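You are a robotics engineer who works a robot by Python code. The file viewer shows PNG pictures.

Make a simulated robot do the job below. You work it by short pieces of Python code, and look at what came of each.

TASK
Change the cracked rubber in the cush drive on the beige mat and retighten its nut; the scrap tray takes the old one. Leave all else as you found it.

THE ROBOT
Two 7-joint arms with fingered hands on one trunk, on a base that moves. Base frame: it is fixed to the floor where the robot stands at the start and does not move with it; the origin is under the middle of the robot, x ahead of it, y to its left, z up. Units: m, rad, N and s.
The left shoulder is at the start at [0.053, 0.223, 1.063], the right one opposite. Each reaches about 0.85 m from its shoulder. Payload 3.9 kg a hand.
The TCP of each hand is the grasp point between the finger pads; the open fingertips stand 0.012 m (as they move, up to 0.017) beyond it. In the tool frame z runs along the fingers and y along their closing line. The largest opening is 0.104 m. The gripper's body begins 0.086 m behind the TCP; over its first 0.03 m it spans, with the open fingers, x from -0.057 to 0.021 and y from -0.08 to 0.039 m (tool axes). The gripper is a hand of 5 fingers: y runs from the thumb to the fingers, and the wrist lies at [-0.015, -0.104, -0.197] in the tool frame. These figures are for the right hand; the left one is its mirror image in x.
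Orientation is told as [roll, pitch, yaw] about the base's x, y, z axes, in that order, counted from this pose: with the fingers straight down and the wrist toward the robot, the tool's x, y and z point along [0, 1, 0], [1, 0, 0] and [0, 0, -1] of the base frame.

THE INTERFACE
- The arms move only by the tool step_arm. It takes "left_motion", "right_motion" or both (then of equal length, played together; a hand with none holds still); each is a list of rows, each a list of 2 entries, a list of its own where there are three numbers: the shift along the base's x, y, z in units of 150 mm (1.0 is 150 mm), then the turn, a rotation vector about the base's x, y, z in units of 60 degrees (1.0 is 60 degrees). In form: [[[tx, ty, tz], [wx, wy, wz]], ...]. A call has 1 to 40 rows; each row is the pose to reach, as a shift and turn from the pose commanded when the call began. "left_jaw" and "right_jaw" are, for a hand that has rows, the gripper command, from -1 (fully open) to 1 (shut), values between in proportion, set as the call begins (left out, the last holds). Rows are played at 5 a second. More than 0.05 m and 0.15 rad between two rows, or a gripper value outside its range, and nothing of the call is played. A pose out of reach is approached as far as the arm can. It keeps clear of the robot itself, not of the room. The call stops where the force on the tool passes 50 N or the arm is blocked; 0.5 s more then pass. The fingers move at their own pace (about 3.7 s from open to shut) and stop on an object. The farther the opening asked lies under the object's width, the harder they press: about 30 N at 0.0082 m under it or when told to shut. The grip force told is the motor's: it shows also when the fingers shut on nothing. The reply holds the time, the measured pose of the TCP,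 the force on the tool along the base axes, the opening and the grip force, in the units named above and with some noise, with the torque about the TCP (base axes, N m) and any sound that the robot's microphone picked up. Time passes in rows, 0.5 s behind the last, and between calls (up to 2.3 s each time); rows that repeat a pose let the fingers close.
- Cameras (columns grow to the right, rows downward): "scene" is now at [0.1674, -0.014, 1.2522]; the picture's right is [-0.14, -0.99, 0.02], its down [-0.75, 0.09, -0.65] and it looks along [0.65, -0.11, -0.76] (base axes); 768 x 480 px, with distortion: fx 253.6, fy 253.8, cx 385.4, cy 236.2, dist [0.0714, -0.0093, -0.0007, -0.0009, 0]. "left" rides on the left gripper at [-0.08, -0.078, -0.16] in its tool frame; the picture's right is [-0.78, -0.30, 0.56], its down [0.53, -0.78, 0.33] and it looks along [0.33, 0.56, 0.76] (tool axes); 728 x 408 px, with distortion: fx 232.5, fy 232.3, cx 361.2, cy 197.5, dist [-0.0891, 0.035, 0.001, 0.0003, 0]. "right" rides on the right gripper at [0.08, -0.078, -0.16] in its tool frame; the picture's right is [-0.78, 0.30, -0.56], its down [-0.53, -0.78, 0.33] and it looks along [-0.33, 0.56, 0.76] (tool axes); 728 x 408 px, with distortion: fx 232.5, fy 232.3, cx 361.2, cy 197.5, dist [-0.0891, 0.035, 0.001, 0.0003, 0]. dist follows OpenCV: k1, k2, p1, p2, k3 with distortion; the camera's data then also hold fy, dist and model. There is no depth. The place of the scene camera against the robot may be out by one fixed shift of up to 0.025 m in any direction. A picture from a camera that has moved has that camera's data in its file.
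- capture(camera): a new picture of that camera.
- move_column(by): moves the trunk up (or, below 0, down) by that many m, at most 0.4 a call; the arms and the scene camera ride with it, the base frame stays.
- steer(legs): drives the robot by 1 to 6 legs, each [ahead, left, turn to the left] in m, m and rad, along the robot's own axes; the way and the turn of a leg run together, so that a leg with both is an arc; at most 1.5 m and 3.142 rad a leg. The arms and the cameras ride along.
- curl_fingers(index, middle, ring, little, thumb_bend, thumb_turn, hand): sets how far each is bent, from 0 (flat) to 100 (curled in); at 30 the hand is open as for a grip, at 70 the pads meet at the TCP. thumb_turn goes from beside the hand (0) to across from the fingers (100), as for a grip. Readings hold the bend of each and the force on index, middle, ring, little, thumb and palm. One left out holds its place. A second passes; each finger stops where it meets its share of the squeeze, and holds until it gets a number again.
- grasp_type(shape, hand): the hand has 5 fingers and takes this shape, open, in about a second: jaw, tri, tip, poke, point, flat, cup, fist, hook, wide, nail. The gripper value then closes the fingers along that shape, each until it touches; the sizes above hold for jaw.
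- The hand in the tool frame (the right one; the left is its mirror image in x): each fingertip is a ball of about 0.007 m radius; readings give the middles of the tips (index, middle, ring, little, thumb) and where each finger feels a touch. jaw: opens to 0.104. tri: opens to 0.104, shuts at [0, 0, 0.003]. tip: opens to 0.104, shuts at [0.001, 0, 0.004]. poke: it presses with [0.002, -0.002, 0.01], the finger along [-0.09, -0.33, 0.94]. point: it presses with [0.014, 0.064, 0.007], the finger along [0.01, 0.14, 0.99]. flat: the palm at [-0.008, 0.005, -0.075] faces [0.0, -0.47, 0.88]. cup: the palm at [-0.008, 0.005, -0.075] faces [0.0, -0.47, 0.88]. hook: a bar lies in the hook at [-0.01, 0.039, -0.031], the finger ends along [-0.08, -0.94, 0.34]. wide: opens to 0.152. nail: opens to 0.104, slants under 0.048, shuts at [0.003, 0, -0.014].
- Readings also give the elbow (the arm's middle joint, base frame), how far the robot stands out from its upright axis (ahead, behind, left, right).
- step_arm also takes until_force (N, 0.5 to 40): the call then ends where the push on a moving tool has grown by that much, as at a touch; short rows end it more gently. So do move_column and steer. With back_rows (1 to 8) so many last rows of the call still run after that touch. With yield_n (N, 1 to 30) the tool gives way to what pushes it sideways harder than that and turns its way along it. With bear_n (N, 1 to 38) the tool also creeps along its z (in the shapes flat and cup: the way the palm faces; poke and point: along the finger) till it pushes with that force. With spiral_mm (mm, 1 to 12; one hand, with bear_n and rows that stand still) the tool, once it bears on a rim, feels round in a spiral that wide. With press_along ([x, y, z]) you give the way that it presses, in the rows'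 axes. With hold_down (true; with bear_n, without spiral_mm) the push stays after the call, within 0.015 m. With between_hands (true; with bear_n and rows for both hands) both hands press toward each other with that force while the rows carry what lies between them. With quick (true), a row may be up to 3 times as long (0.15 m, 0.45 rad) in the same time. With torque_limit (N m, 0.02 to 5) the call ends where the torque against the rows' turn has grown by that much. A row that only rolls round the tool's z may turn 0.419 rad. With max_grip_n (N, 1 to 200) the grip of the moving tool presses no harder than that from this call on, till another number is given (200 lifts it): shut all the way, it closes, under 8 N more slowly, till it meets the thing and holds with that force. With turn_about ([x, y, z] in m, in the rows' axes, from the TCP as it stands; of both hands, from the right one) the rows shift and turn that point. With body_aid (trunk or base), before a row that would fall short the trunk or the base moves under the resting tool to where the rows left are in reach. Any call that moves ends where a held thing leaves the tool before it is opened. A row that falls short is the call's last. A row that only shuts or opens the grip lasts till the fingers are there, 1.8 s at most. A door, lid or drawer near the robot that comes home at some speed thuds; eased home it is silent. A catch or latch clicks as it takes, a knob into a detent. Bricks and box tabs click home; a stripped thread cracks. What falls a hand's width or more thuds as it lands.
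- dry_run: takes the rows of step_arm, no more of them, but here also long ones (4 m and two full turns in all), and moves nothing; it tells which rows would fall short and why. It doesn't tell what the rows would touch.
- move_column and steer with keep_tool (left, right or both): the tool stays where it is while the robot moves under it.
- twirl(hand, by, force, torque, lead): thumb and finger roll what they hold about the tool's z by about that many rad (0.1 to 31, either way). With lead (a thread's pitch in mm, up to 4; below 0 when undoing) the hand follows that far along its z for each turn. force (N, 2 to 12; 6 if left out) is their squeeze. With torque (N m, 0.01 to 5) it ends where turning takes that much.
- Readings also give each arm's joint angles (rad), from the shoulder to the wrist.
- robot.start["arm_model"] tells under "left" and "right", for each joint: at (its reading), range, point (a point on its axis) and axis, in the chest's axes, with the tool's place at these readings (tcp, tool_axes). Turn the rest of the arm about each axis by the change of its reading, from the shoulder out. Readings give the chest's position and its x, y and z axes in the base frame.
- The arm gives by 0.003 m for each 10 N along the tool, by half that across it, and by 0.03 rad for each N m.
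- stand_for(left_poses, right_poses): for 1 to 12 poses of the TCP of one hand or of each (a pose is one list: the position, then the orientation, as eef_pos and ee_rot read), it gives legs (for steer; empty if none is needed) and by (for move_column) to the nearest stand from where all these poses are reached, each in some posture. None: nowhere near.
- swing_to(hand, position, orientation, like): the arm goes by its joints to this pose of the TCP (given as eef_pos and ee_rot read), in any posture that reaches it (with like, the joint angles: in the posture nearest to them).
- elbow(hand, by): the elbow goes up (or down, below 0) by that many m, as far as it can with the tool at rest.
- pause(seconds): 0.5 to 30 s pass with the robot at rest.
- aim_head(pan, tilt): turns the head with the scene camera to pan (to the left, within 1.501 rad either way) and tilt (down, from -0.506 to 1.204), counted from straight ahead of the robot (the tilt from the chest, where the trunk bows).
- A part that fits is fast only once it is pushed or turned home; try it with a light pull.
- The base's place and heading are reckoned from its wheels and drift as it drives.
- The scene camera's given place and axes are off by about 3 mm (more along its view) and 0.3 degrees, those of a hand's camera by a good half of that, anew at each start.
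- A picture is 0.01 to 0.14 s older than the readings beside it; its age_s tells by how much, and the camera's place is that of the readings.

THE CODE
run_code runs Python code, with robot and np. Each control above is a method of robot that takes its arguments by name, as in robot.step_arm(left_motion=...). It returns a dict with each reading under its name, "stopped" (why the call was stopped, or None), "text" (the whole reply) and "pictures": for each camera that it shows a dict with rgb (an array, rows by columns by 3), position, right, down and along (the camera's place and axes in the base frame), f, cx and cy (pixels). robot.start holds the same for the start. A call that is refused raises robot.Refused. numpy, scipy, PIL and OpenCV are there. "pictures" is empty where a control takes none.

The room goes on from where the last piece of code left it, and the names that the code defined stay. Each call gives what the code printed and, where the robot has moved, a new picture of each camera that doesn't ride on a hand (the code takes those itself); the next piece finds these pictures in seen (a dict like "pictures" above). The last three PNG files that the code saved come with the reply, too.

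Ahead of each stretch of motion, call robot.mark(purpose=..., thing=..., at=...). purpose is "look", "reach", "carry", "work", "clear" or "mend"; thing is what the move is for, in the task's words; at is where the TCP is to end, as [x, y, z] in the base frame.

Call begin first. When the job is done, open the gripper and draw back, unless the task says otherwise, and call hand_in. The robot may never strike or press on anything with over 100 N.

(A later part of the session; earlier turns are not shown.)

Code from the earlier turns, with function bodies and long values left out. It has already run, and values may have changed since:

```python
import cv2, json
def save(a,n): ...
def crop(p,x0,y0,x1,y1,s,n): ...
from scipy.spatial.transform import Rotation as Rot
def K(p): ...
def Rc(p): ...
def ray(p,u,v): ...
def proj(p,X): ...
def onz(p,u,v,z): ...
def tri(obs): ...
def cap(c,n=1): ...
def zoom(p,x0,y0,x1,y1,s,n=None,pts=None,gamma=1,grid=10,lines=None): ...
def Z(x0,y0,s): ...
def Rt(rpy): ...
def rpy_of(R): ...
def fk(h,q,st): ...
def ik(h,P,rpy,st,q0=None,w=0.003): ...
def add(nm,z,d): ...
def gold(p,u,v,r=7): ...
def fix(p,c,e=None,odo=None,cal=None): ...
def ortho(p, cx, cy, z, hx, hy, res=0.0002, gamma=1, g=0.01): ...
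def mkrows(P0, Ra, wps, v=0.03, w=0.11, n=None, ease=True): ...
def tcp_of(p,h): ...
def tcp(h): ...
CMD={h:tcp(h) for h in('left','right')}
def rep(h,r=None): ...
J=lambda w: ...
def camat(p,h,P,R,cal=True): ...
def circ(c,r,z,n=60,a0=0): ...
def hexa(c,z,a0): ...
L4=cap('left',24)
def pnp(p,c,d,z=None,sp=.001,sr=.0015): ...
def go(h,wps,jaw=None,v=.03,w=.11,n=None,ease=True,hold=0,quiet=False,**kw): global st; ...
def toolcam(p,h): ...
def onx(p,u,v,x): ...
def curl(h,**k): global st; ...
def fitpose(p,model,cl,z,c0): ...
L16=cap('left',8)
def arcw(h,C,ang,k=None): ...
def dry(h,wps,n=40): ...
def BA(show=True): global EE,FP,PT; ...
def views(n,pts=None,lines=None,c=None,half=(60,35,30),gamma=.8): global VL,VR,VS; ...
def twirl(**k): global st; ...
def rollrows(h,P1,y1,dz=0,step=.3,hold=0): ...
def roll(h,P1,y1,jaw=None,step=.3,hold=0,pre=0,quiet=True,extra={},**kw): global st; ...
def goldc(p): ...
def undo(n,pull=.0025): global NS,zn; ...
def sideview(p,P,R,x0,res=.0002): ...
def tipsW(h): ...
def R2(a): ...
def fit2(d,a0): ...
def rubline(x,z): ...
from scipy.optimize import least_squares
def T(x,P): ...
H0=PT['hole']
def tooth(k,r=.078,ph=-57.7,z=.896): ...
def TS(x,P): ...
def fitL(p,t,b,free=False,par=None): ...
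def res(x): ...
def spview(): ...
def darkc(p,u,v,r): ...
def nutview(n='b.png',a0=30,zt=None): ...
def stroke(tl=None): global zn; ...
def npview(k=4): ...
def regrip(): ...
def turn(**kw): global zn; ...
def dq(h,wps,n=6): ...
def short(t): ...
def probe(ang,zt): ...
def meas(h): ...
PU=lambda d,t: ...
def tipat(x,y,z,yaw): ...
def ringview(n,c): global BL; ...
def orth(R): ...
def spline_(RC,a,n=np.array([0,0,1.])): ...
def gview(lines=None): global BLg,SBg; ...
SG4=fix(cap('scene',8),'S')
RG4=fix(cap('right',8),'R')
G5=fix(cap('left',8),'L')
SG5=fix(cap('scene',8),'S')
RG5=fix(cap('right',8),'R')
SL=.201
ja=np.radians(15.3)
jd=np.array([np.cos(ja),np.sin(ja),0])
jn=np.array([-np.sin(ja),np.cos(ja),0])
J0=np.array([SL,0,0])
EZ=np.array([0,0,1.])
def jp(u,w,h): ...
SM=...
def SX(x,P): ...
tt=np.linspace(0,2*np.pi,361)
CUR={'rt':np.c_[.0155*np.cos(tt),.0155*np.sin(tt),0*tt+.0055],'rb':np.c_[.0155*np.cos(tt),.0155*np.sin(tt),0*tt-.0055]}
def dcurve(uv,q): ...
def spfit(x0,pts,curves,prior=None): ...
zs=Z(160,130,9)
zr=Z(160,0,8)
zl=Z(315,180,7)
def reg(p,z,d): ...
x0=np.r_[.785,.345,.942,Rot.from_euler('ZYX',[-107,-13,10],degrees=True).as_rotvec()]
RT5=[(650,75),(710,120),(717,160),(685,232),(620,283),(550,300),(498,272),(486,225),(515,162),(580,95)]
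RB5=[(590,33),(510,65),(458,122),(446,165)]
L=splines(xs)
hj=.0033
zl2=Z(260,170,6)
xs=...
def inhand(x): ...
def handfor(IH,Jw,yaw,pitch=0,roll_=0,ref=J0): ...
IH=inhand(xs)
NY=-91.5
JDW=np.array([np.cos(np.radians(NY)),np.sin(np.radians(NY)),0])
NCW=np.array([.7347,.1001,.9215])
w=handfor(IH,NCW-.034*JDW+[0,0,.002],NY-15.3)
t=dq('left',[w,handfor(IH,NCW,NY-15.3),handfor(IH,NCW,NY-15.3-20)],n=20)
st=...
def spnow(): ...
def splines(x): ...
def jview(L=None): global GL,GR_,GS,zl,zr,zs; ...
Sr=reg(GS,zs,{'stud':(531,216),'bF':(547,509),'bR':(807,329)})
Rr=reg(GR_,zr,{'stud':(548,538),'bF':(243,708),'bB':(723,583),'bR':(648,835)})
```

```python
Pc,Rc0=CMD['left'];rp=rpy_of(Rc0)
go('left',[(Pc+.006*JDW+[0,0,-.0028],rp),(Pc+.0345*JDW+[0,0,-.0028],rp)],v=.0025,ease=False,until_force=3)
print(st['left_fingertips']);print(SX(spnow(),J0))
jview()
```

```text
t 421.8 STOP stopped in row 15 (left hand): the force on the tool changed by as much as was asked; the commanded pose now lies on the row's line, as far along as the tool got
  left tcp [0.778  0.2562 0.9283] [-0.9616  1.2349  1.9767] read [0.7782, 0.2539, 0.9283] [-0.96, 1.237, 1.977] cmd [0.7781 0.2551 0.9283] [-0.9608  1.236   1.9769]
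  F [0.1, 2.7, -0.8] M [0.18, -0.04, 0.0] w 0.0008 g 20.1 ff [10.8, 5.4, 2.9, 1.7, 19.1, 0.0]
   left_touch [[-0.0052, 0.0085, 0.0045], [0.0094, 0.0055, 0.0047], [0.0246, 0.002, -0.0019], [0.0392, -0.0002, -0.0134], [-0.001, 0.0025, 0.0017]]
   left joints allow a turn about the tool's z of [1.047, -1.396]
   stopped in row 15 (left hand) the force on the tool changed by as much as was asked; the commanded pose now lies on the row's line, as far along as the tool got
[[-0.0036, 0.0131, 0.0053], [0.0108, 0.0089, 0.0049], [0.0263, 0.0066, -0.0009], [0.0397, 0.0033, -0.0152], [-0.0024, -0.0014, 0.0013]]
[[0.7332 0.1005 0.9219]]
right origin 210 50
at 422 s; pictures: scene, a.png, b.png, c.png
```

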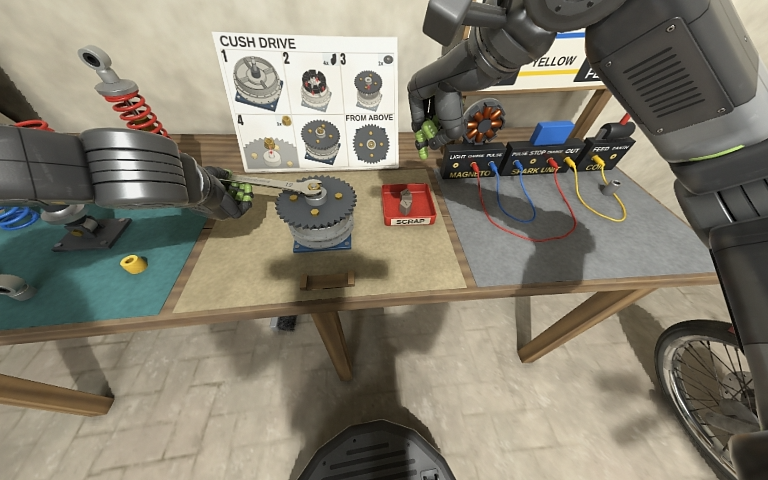

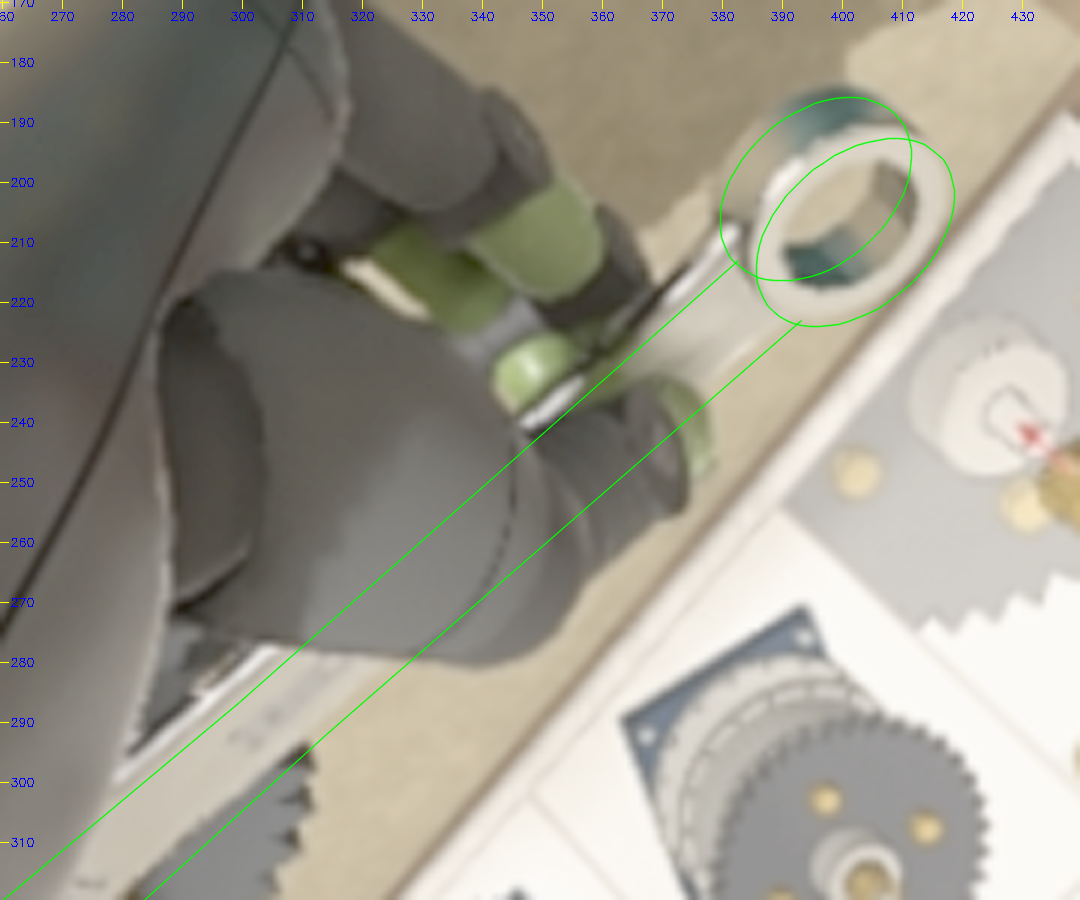

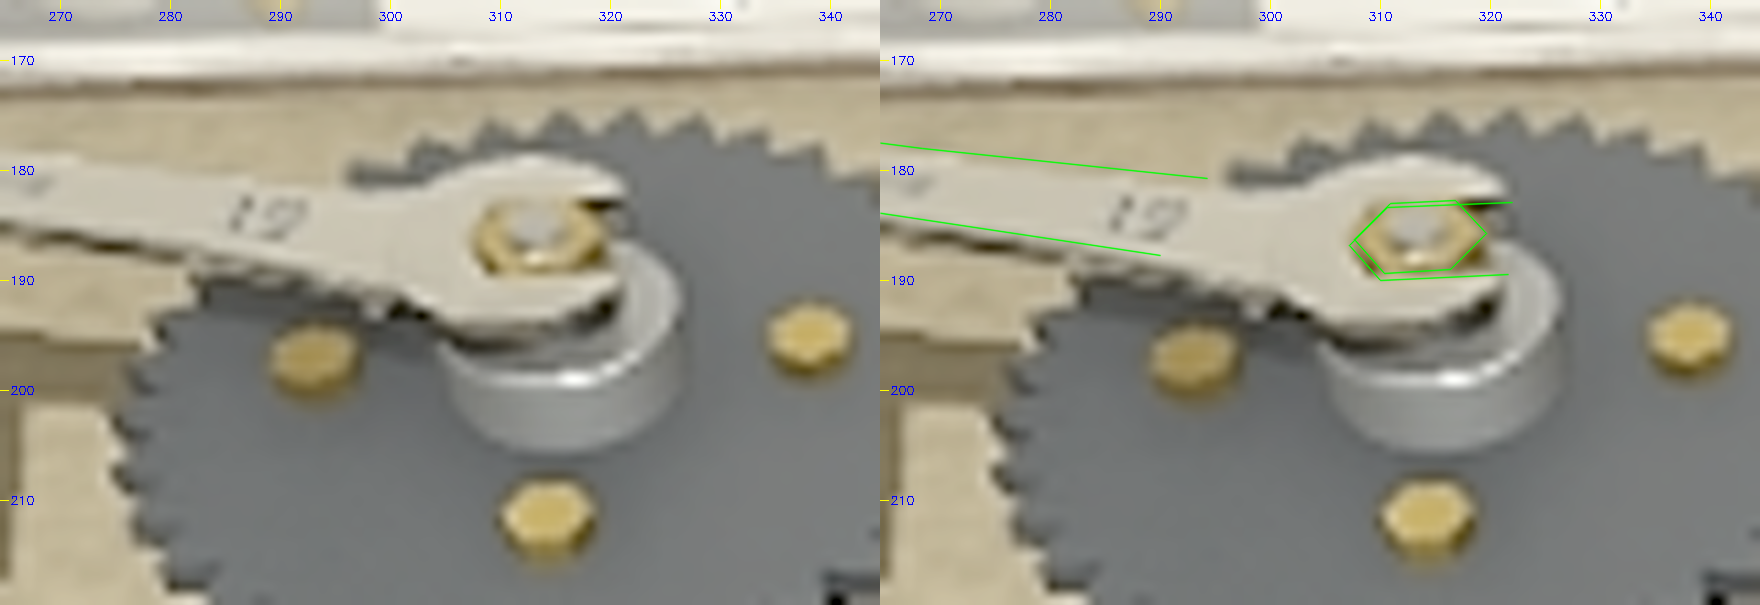

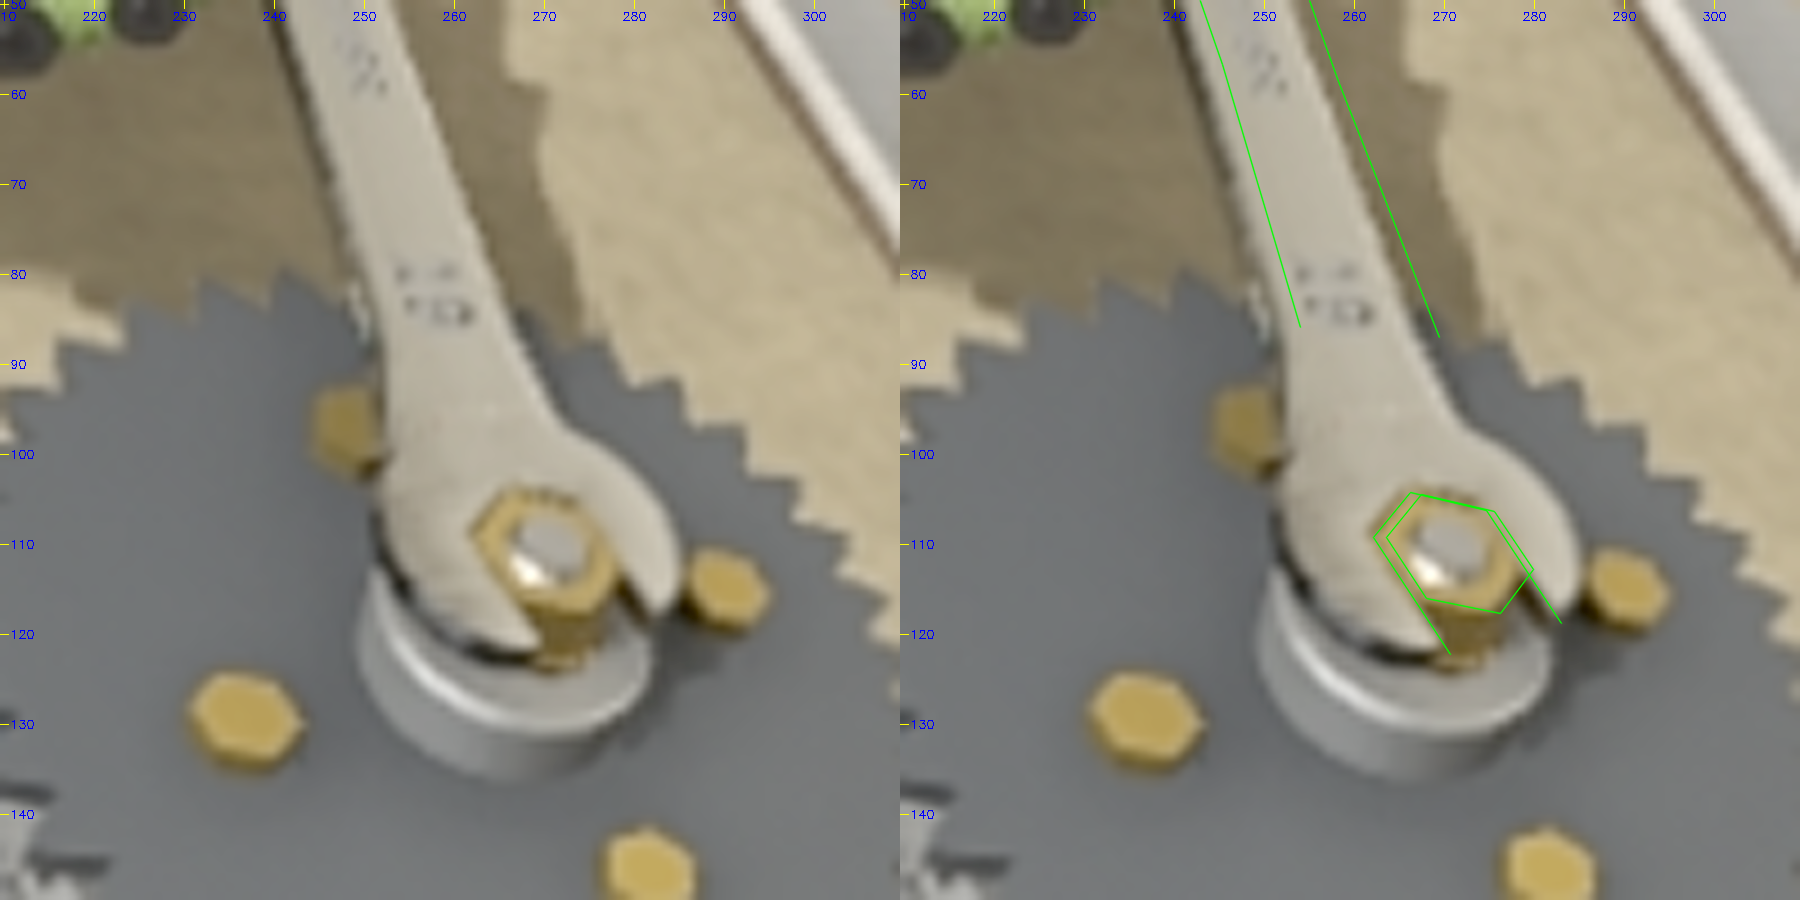

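```python
TQ=[(GS,GR_,GL)];A0=spnow();PA=CMD['left'][0]+[.0005,.0007,-.0014];RA=Rc0.copy();CN=np.array([.7347,.1001,0])
def at(deg): Q=Rot.from_rotvec([0,0,np.radians(deg)]).as_matrix();return (CN+Q@(PA-CN),rpy_of(Q@RA))
def nuttorque():
    P,R=meas('left');F=np.array(st.get('left_mean force',st['left_force']));r=P-CN
    ang=np.degrees(np.arctan2(r[1],r[0])-np.arctan2(PA[1]-CN[1],PA[0]-CN[0]))
    print('hand angle %.1f torque %.2f radial %.1f Fz %.1f'%(ang,np.cross(r,F)[2]+st['left_moment'][2],F[:2]@r[:2]/np.linalg.norm(r[:2]),F[2]));return ang
def tqview():
    TQ.append((fix(cap('scene',6),'S'),fix(cap('right',8),'R'),fix(cap('left',4),'L')))
    T_=[TQ[0]]+TQ[1:][-2:]
    save(np.hstack([ortho(r,.745,.125,.9245,.04,.055,.0002,.7,.02) for s_,r,l in T_]),'a.png')
    save(np.hstack([zoom(l,315,175,435,285,4,gamma=.55) for s_,r,l in T_]),'b.png')
robot.mark(purpose='work',thing='nut',at=[float(v) for v in at(-12)[0]])
go('left',[at(a) for a in np.linspace(-.5,-12,12)],n=14,ease=False,until_force=5)
ang=nuttorque();print(st['left_fingertips']);print([l for l in st['text'].split('\n') if 'sound' in l.lower() or 'heard' in l.lower()]);tqview()
```

```text
t 425.2 STOP None
  left tcp [0.8102 0.2446 0.9261] [-0.9232  1.2392  1.8014] read [0.8108, 0.2422, 0.9264] [-0.926, 1.241, 1.798] cmd [0.81   0.2432 0.9269] [-0.9492  1.2363  1.7786]
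  F [-2.0, -1.1, -1.1] M [0.1, 0.01, 0.02] w 0.0008 g 19.3 ff [10.4, 6.0, 3.6, 0.0, 18.8, 0.2]
   left_touch [[-0.004, 0.0097, 0.0042], [0.0095, 0.0048, 0.0043], [0.0255, 0.0026, -0.0017], None, [-0.0012, 0.0029, 0.0016]]
   left joints allow a turn about the tool's z of [1.047, -3.491]
hand angle -12.1 torque 0.22 radial -1.9 Fz -1.1
[[-0.0036, 0.0131, 0.0053], [0.0108, 0.0089, 0.0049], [0.0263, 0.0066, -0.0009], [0.0409, 0.008, -0.0125], [-0.0024, -0.0014, 0.0013]]
[]
at 425 s; pictures: scene, a.png, b.png
```

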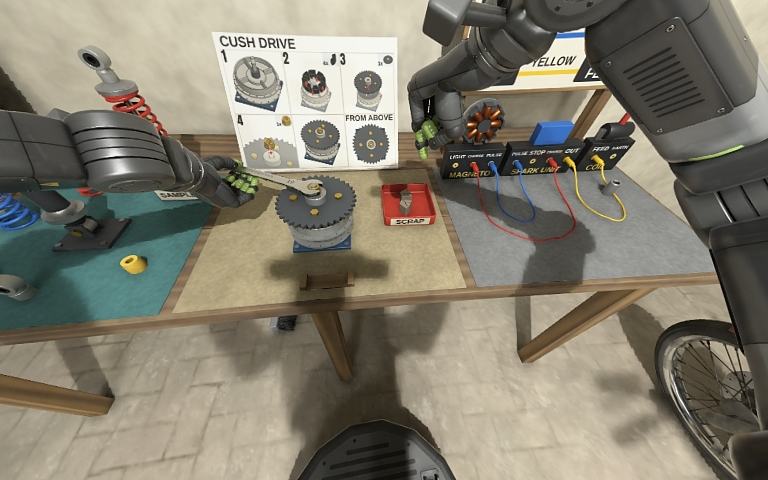

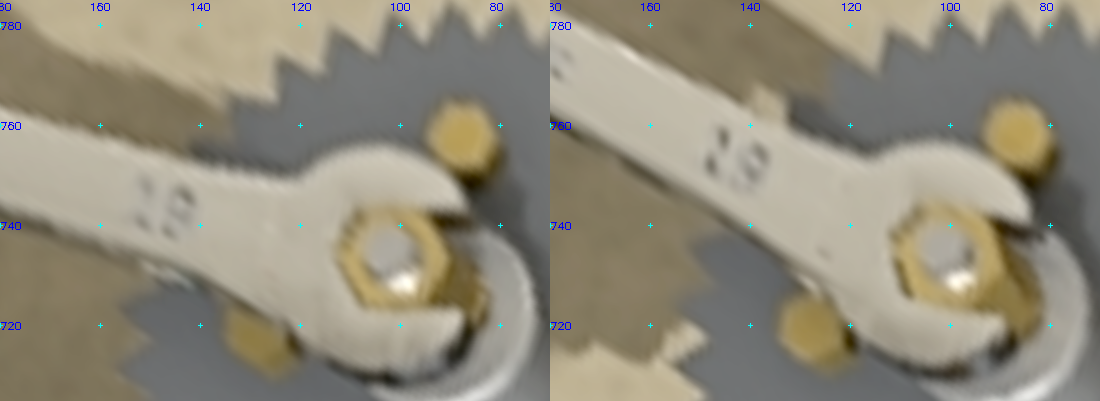

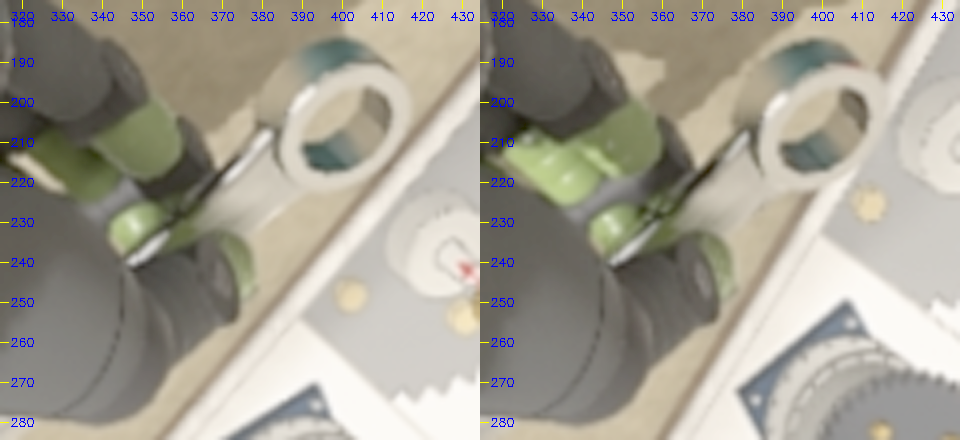

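```python
PA=PA+np.array([-.0002,-.0008,0])
robot.mark(purpose='work',thing='nut',at=[float(v) for v in at(-24)[0]])
go('left',[at(a) for a in np.linspace(-13,-24,12)],n=12,ease=False,until_force=4)
ang=nuttorque();print(st['left_fingertips']);print(st['text'][-400:]);tqview()
```

```text
t 428.0 STOP None
  left tcp [0.8392 0.2245 0.9265] [-0.9429  1.2366  1.5782] read [0.8375, 0.2223, 0.9269] [-0.944, 1.238, 1.578] cmd [0.8376 0.2238 0.9269] [-0.9492  1.2363  1.5692]
  F [-0.5, -1.7, -2.9] M [0.06, -0.02, 0.01] w 0.001 g 19.2 ff [10.1, 6.2, 3.6, 0.1, 18.4, 0.1]
   left_touch [[-0.0048, 0.0087, 0.0038], [0.0102, 0.0055, 0.0044], [0.0254, 0.0019, -0.002], None, [-0.0012, 0.0028, 0.0017]]
   left joints allow a turn about the tool's z of [0.873, -2.443]
hand angle -24.3 torque -0.10 radial -1.6 Fz -2.9
[[-0.0036, 0.0131, 0.0053], [0.0108, 0.0089, 0.0049], [0.0268, 0.007, -0.0014], [0.0414, 0.0064, -0.0139], [-0.0024, -0.0014, 0.0013]]
.681]
right_elbow: [0.4814, -0.3797, 1.0586]
left joints allow a turn about the tool's z of: [0.873, -2.443]
trunk travel left (down, up): [-0.185, 0.206]
robot x, y, heading: [0.1682, 0.049, -0.004]
stands out: [0.686, 0.42, 0.506, 0.505]
chest position: [0.1867, 0.0502, 1.0678]
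chest axes: [[0.9881, -0.0022, -0.1537], [0.0022, 1.0, 0.0], [0.1537, -0.0004, 0.9881]]
head pan, tilt: [-0.147, 0.705]
at 428 s; pictures: scene, a.png, b.png
```

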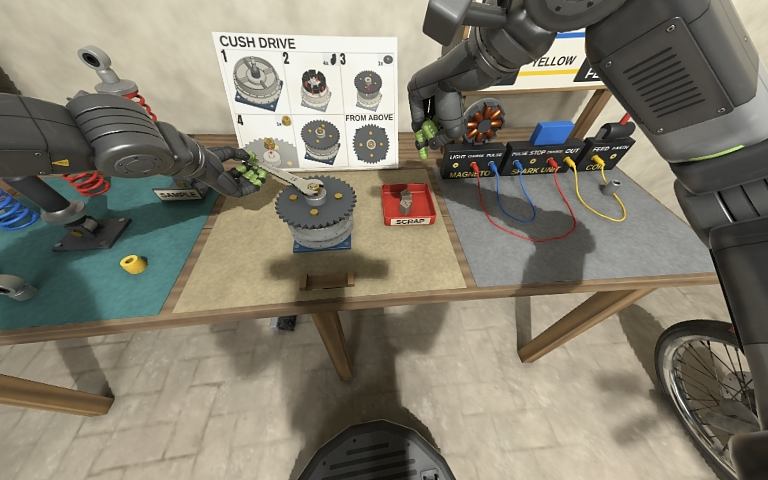

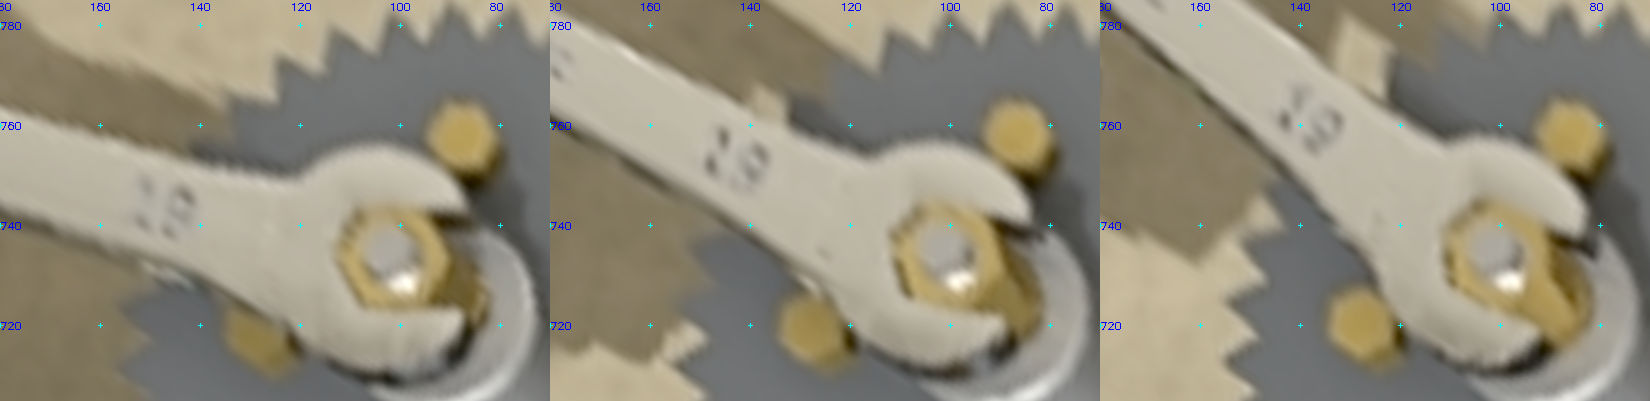

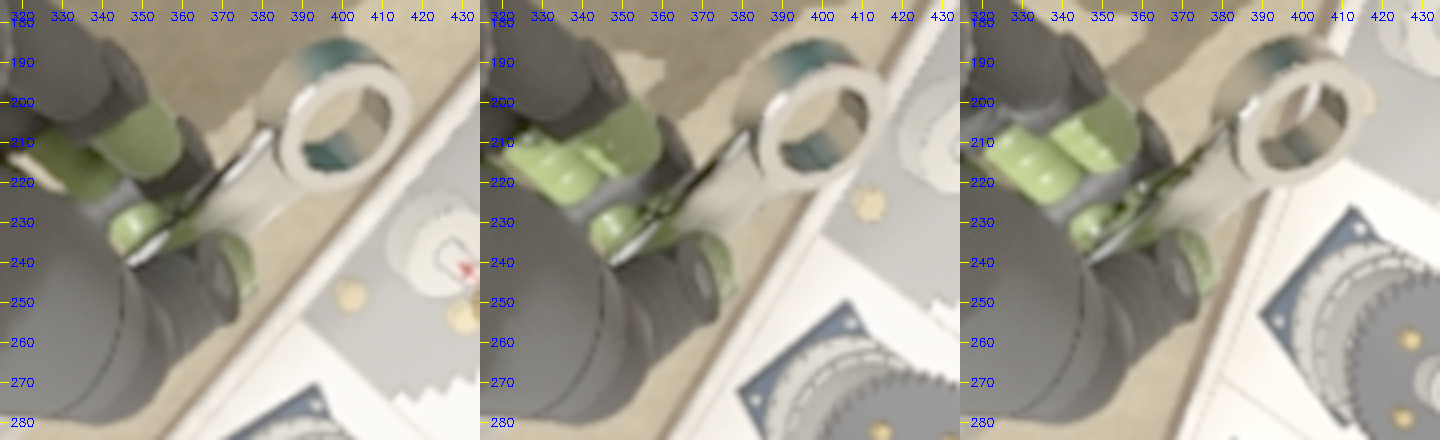

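```python
Sx_=TQ[-1][0];Rx_=TQ[-1][1];Lx_=TQ[-1][2]
save(np.vstack([cv2.resize(p['rgb'],None,fx=2,fy=2,interpolation=cv2.INTER_CUBIC) for p in (Lx_,Rx_)]),'a.png')
print('card bottom',onz(SG5,246,171,.803),onz(SG5,399,167,.803))
print('card nut icon',tri([(SG4,269,143),(RG4,294,40)]))
print('card 1x nut',tri([(SG4,286,120),(RG4,323,40)]))
print('sample base',onz(SG5,188,185,.805))
print('sample eye',tri([(SG4,94,57),(L4,50,140),(L16,133,156)]))
for a in(-24,-32,-40):
    P,r=at(a);R=Rt(r);print(a,'tcp',np.round(P,3),'cam',np.round(P+R@[-.08,-.078,-.16],3),'ring',np.round(P+R@IH[0],3))
print(dq('left',[at(-32),at(-40)],n=8).split('\n')[0]);print(dq('left',[at(a) for a in(-10,0,10,20,30,36)],n=20).split('\n')[0]);print(st['left_joint angles'])
```

```text
card bottom [0.9773 0.3075 0.803 ] [ 0.9552 -0.1136  0.803 ]
card nut icon (array([1.0009, 0.2309, 0.8675]), [array([0.2, 0.2]), array([ 0. , -0.3])])
card 1x nut (array([1.023 , 0.1771, 0.9154]), [array([0.2, 0.3]), array([ 0.1, -0.4])])
sample base [0.9249 0.4298 0.805 ]
sample eye (array([0.9129, 0.4212, 1.0703]), [array([-0. , -0.1]), array([-0. ,  0.9]), array([ 0.3, -0.8])])
-24 tcp [0.838 0.224 0.927] cam [0.754 0.348 1.053] ring [0.865 0.253 0.921]
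-32 tcp [0.854 0.208 0.927] cam [0.789 0.343 1.053] ring [0.885 0.233 0.921]
-40 tcp [0.868 0.191 0.927] cam [0.822 0.333 1.053] ring [0.902 0.211 0.921]
every row is in reach
left hand would fall short: row 20 (row 20: joint 1, 2 at its end (1 is at the shoulder); short by 0.006 m and 0.035 rad; another posture of the arm reaches the last pose; with body_aid the robot looks for a place from which the rows are in reach)
[-0.927, 2.429, 0.859, 1.714, -1.85, 0.541, 0.485]
at 428 s; pictures: scene, a.png
```

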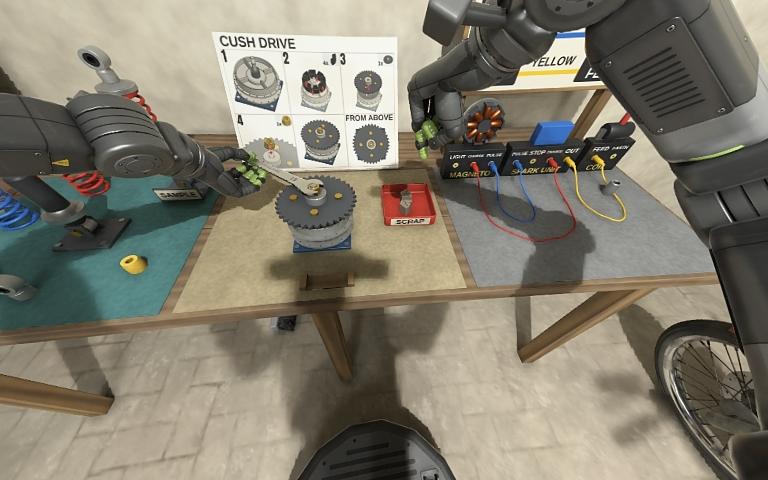

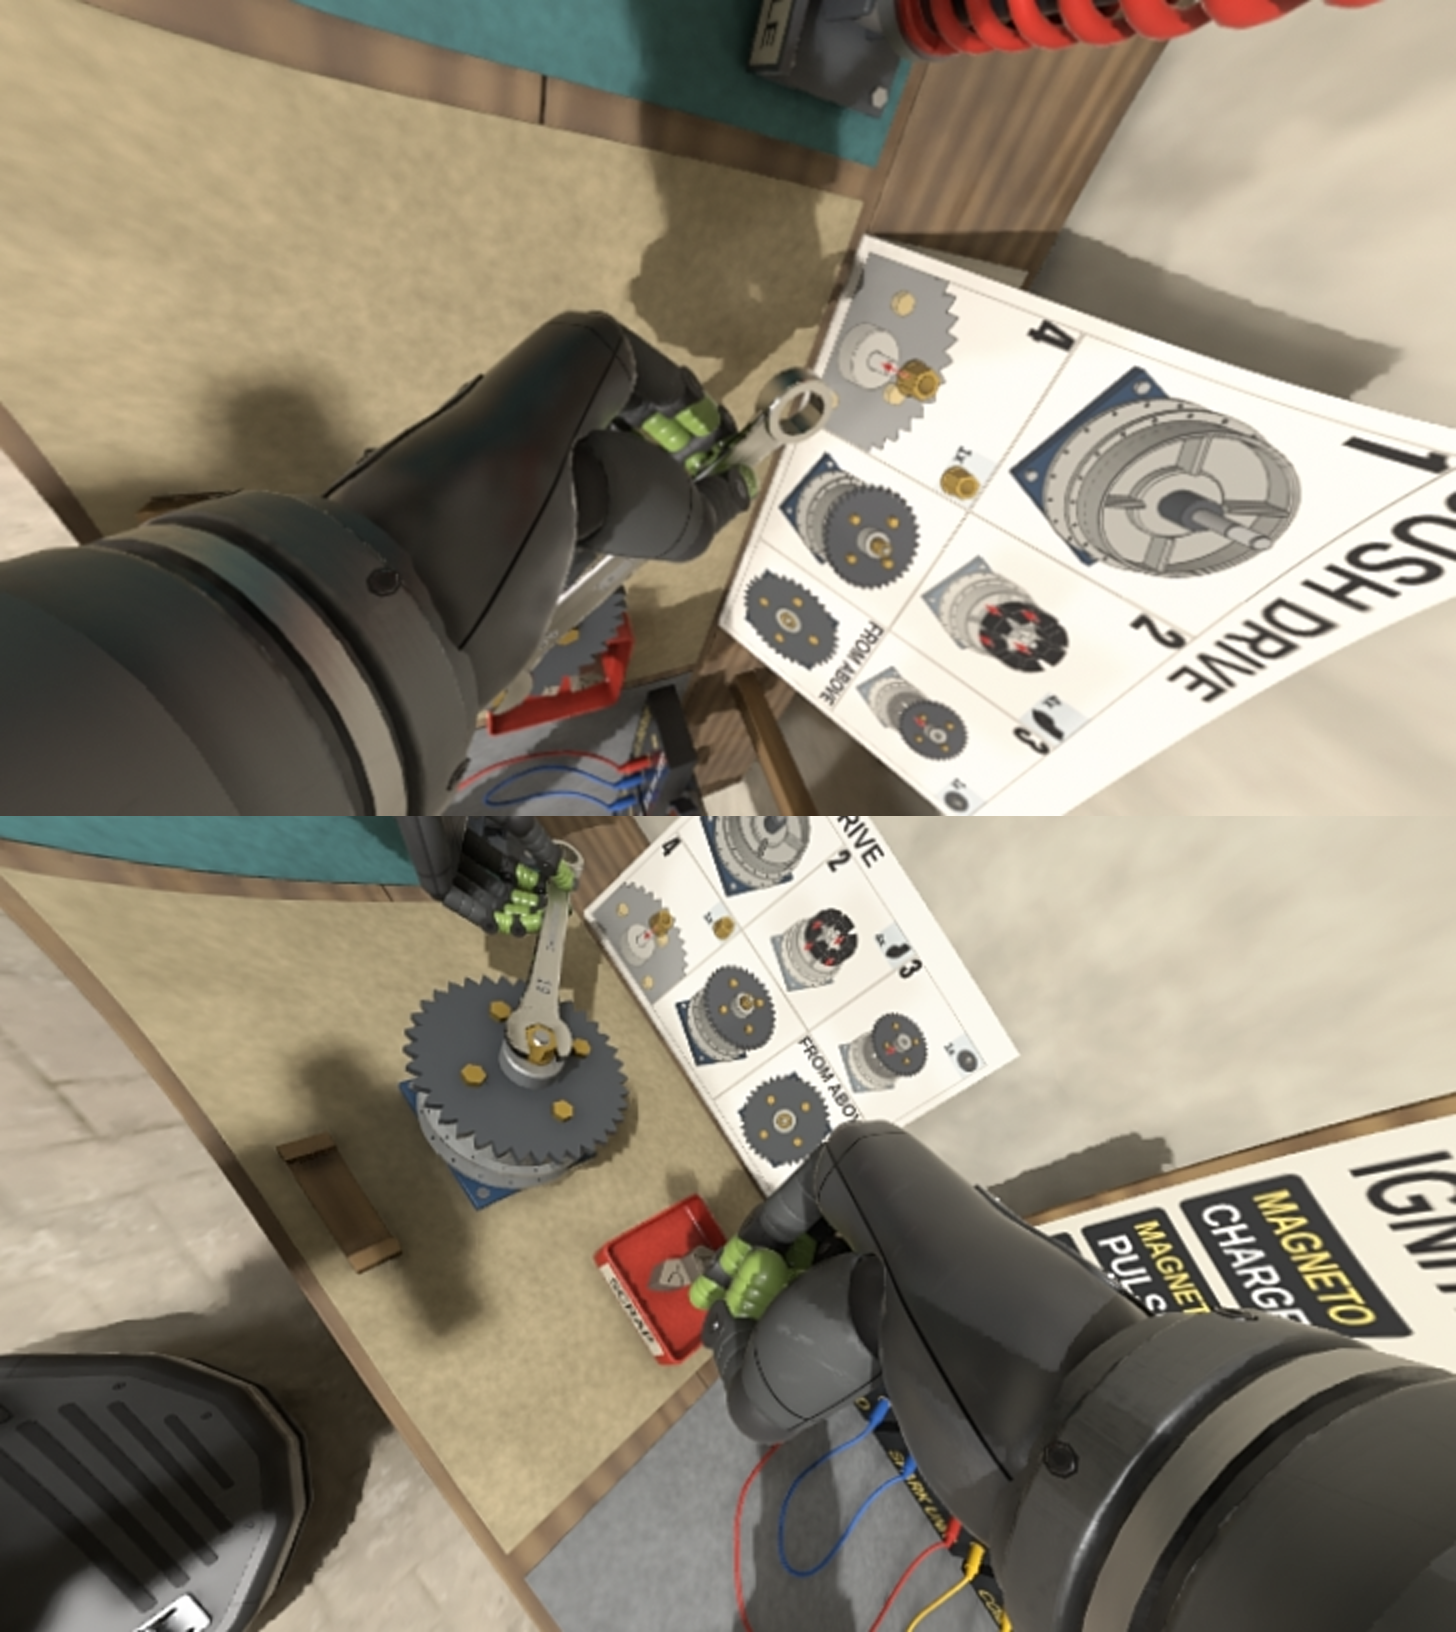

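```python
print(dq('left',[at(a) for a in np.linspace(-28,-80,14)],n=14).split('\n')[0])
PA=PA+np.array([-.0002,-.0007,-.0003])
robot.mark(purpose='work',thing='nut',at=[float(v) for v in at(-44)[0]])
go('left',[at(a) for a in np.linspace(-25,-44,20)],n=16,ease=False,hold=3,until_force=4)
ang=nuttorque();print(st['left_fingertips'],st['left_joint angles']);tqview()
```

```text
left hand would fall short: row 7, 8, 9, 10, 11, 12, 13, 14 (row 7: joint 1, 2 at its end (1 is at the shoulder); short by 0.003 m and 0.017 rad; another posture of the arm reaches the last pose; with body_aid the robot looks for a place from which the rows are in reach)
t 432.0 STOP None
  left tcp [0.8729 0.1824 0.9251] [-0.9296  1.2416  1.2371] read [0.8743, 0.1805, 0.926] [-0.932, 1.241, 1.233] cmd [0.8731 0.1808 0.9266] [-0.9492  1.2363  1.2201]
  F [0.3, 1.8, -2.3] M [0.11, -0.08, -0.01] w 0.001 g 19.2 ff [10.0, 6.2, 3.5, 0.0, 18.4, 0.1]
   left_mean force [0.63, 1.24, -1.82]
   left_touch [[-0.0048, 0.0101, 0.0044], [0.0106, 0.0047, 0.0048], [0.0257, 0.0023, -0.002], None, [-0.0005, 0.0032, 0.0023]]
   right_mean force [-0.06, -0.32, -0.22]
   left joints allow a turn about the tool's z of [0.349, -0.349]
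hand angle -43.9 torque 0.11 radial 1.2 Fz -1.8
[[-0.0047, 0.014, 0.0045], [0.0109, 0.0096, 0.0063], [0.0268, 0.007, -0.0014], [0.0414, 0.0064, -0.0139], [-0.0024, -0.0014, 0.0013]] [-1.131, 2.487, 1.087, 1.381, -1.178, 0.564, -0.532]
at 432 s; pictures: scene, a.png, b.png
```

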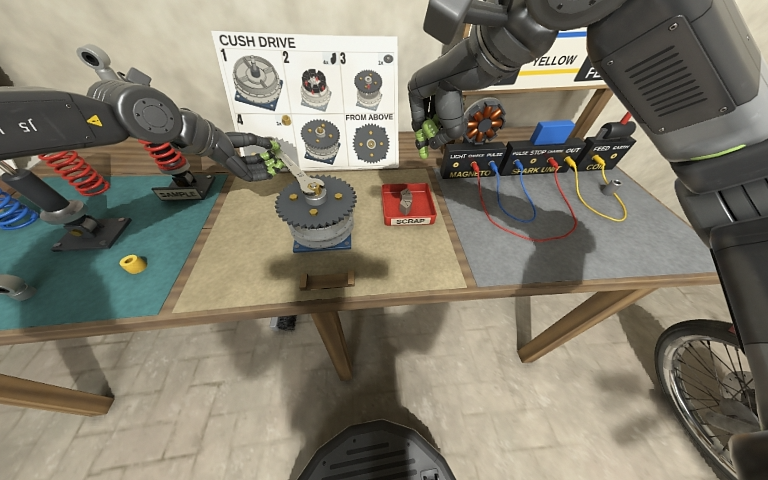

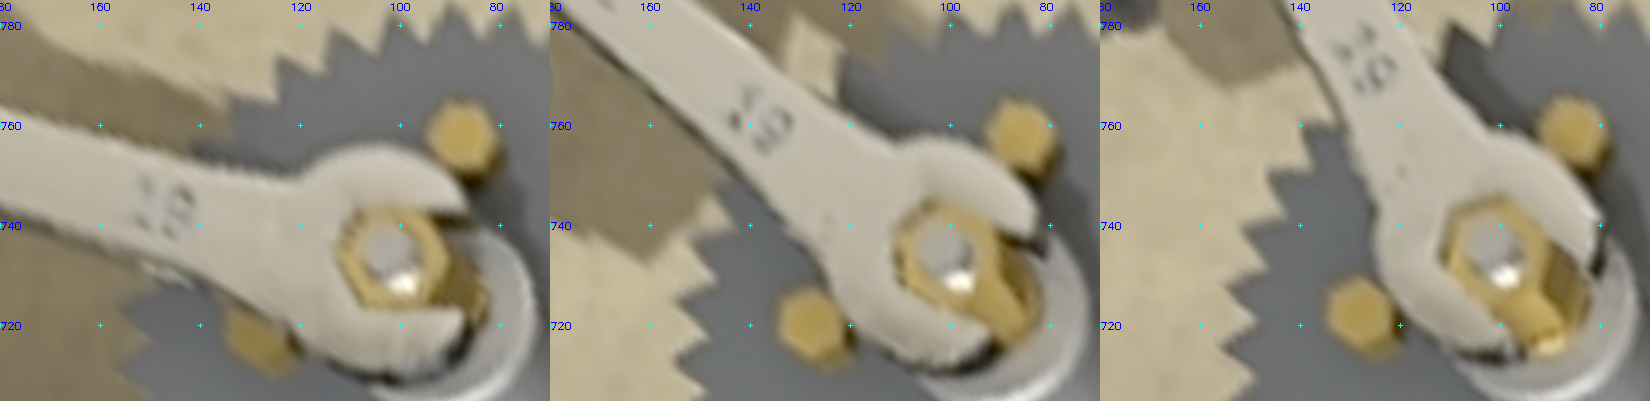

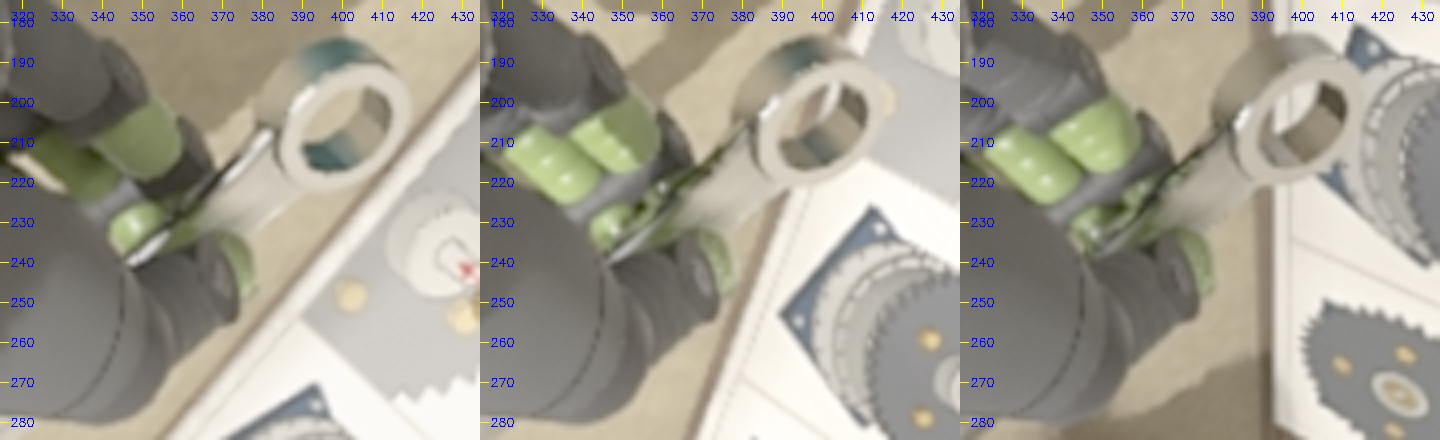

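```python
st=robot.pause(seconds=2);rep('left');nuttorque()
print([k for k in robot.start.keys()])
save(np.vstack([np.hstack([zoom(r,195,65,325,195,4,gamma=.6) for s_,r,l in TQ[i:i+2]]) for i in(0,2)]),'a.png')
save(np.hstack([zoom(s_,270,165,365,255,5,gamma=.6) for s_,r,l in TQ]),'b.png')
def gold(p,X,r=8):
    u,v=proj(p,X)[0].round().astype(int);a=p['rgb'][v-r:v+r+1,u-r:u+r+1].astype(float);w=np.clip((a[...,0]-a[...,2])/(a[...,0]+1)-.2,0,.25);V,U=np.mgrid[v-r:v+r+1,u-r:u+r+1];return (U*w).sum()/w.sum(),(V*w).sum()/w.sum()
for s_,r,l in TQ:
    B_={k:onz(r,*gold(r,PT[k],10),.9005) for k in('bF','bR')};d=B_['bR']-B_['bF'];print(B_,np.degrees(np.arctan2(d[1],d[0]))+45)
save(np.hstack([zoom(r,255,95,290,130,12,gamma=.7) for s_,r,l in TQ]),'c.png')
```

```text
t 434.0 STOP None
  left tcp [0.8729 0.1825 0.9251] [-0.9293  1.2414  1.2377] read [0.8743, 0.1805, 0.9259] [-0.931, 1.243, 1.235] cmd [0.8731 0.1808 0.9266] [-0.9492  1.2363  1.2201]
  F [1.9, 1.8, -1.2] M [0.09, -0.08, 0.03] w 0.001 g 19.4 ff [10.0, 6.1, 3.5, 0.1, 18.3, 0.0]
   left_mean force [0.5, 1.56, -1.5]
   left_touch [[-0.0049, 0.0103, 0.0034], [0.0104, 0.005, 0.0039], [0.0263, 0.0028, -0.0023], None, [-0.0005, 0.0028, 0.0019]]
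   right_mean force [-0.02, -0.02, -0.06]
hand angle -43.9 torque 0.21 radial 1.2 Fz -1.5
['stopped', 'text', 'time_s', 'left_eef_pos', 'left_ee_rot', 'left_force', 'left_moment', 'left_width', 'left_gripper_force', 'left_shape', 'left_bend', 'left_finger forces', 'left_fingertips', 'left_joint angles', 'left_elbow', 'right_eef_pos', 'right_ee_rot', 'right_force', 'right_moment', 'right_width', 'right_gripper_force', 'right_shape', 'right_bend', 'right_finger forces', 'right_fingertips', 'right_joint angles', 'right_elbow', 'trunk travel left (down, up)', 'robot x, y, heading', 'stands out', 'chest position', 'chest axes', 'head pan, tilt', 'pictures', 'arm_model']
{'bF': array([0.6886, 0.102 , 0.9005]), 'bR': array([0.7298, 0.0574, 0.9005])} -2.288240250139083
{'bF': array([0.6891, 0.101 , 0.9005]), 'bR': array([0.7302, 0.0565, 0.9005])} -2.242333427239558
{'bF': array([0.6891, 0.1017, 0.9005]), 'bR': array([0.7294, 0.0566, 0.9005])} -3.237638561976084
{'bF': array([0.6905, 0.1033, 0.9005]), 'bR': array([0.7295, 0.0574, 0.9005])} -4.6381018985131846
at 434 s; pictures: scene, a.png, b.png, c.png
```

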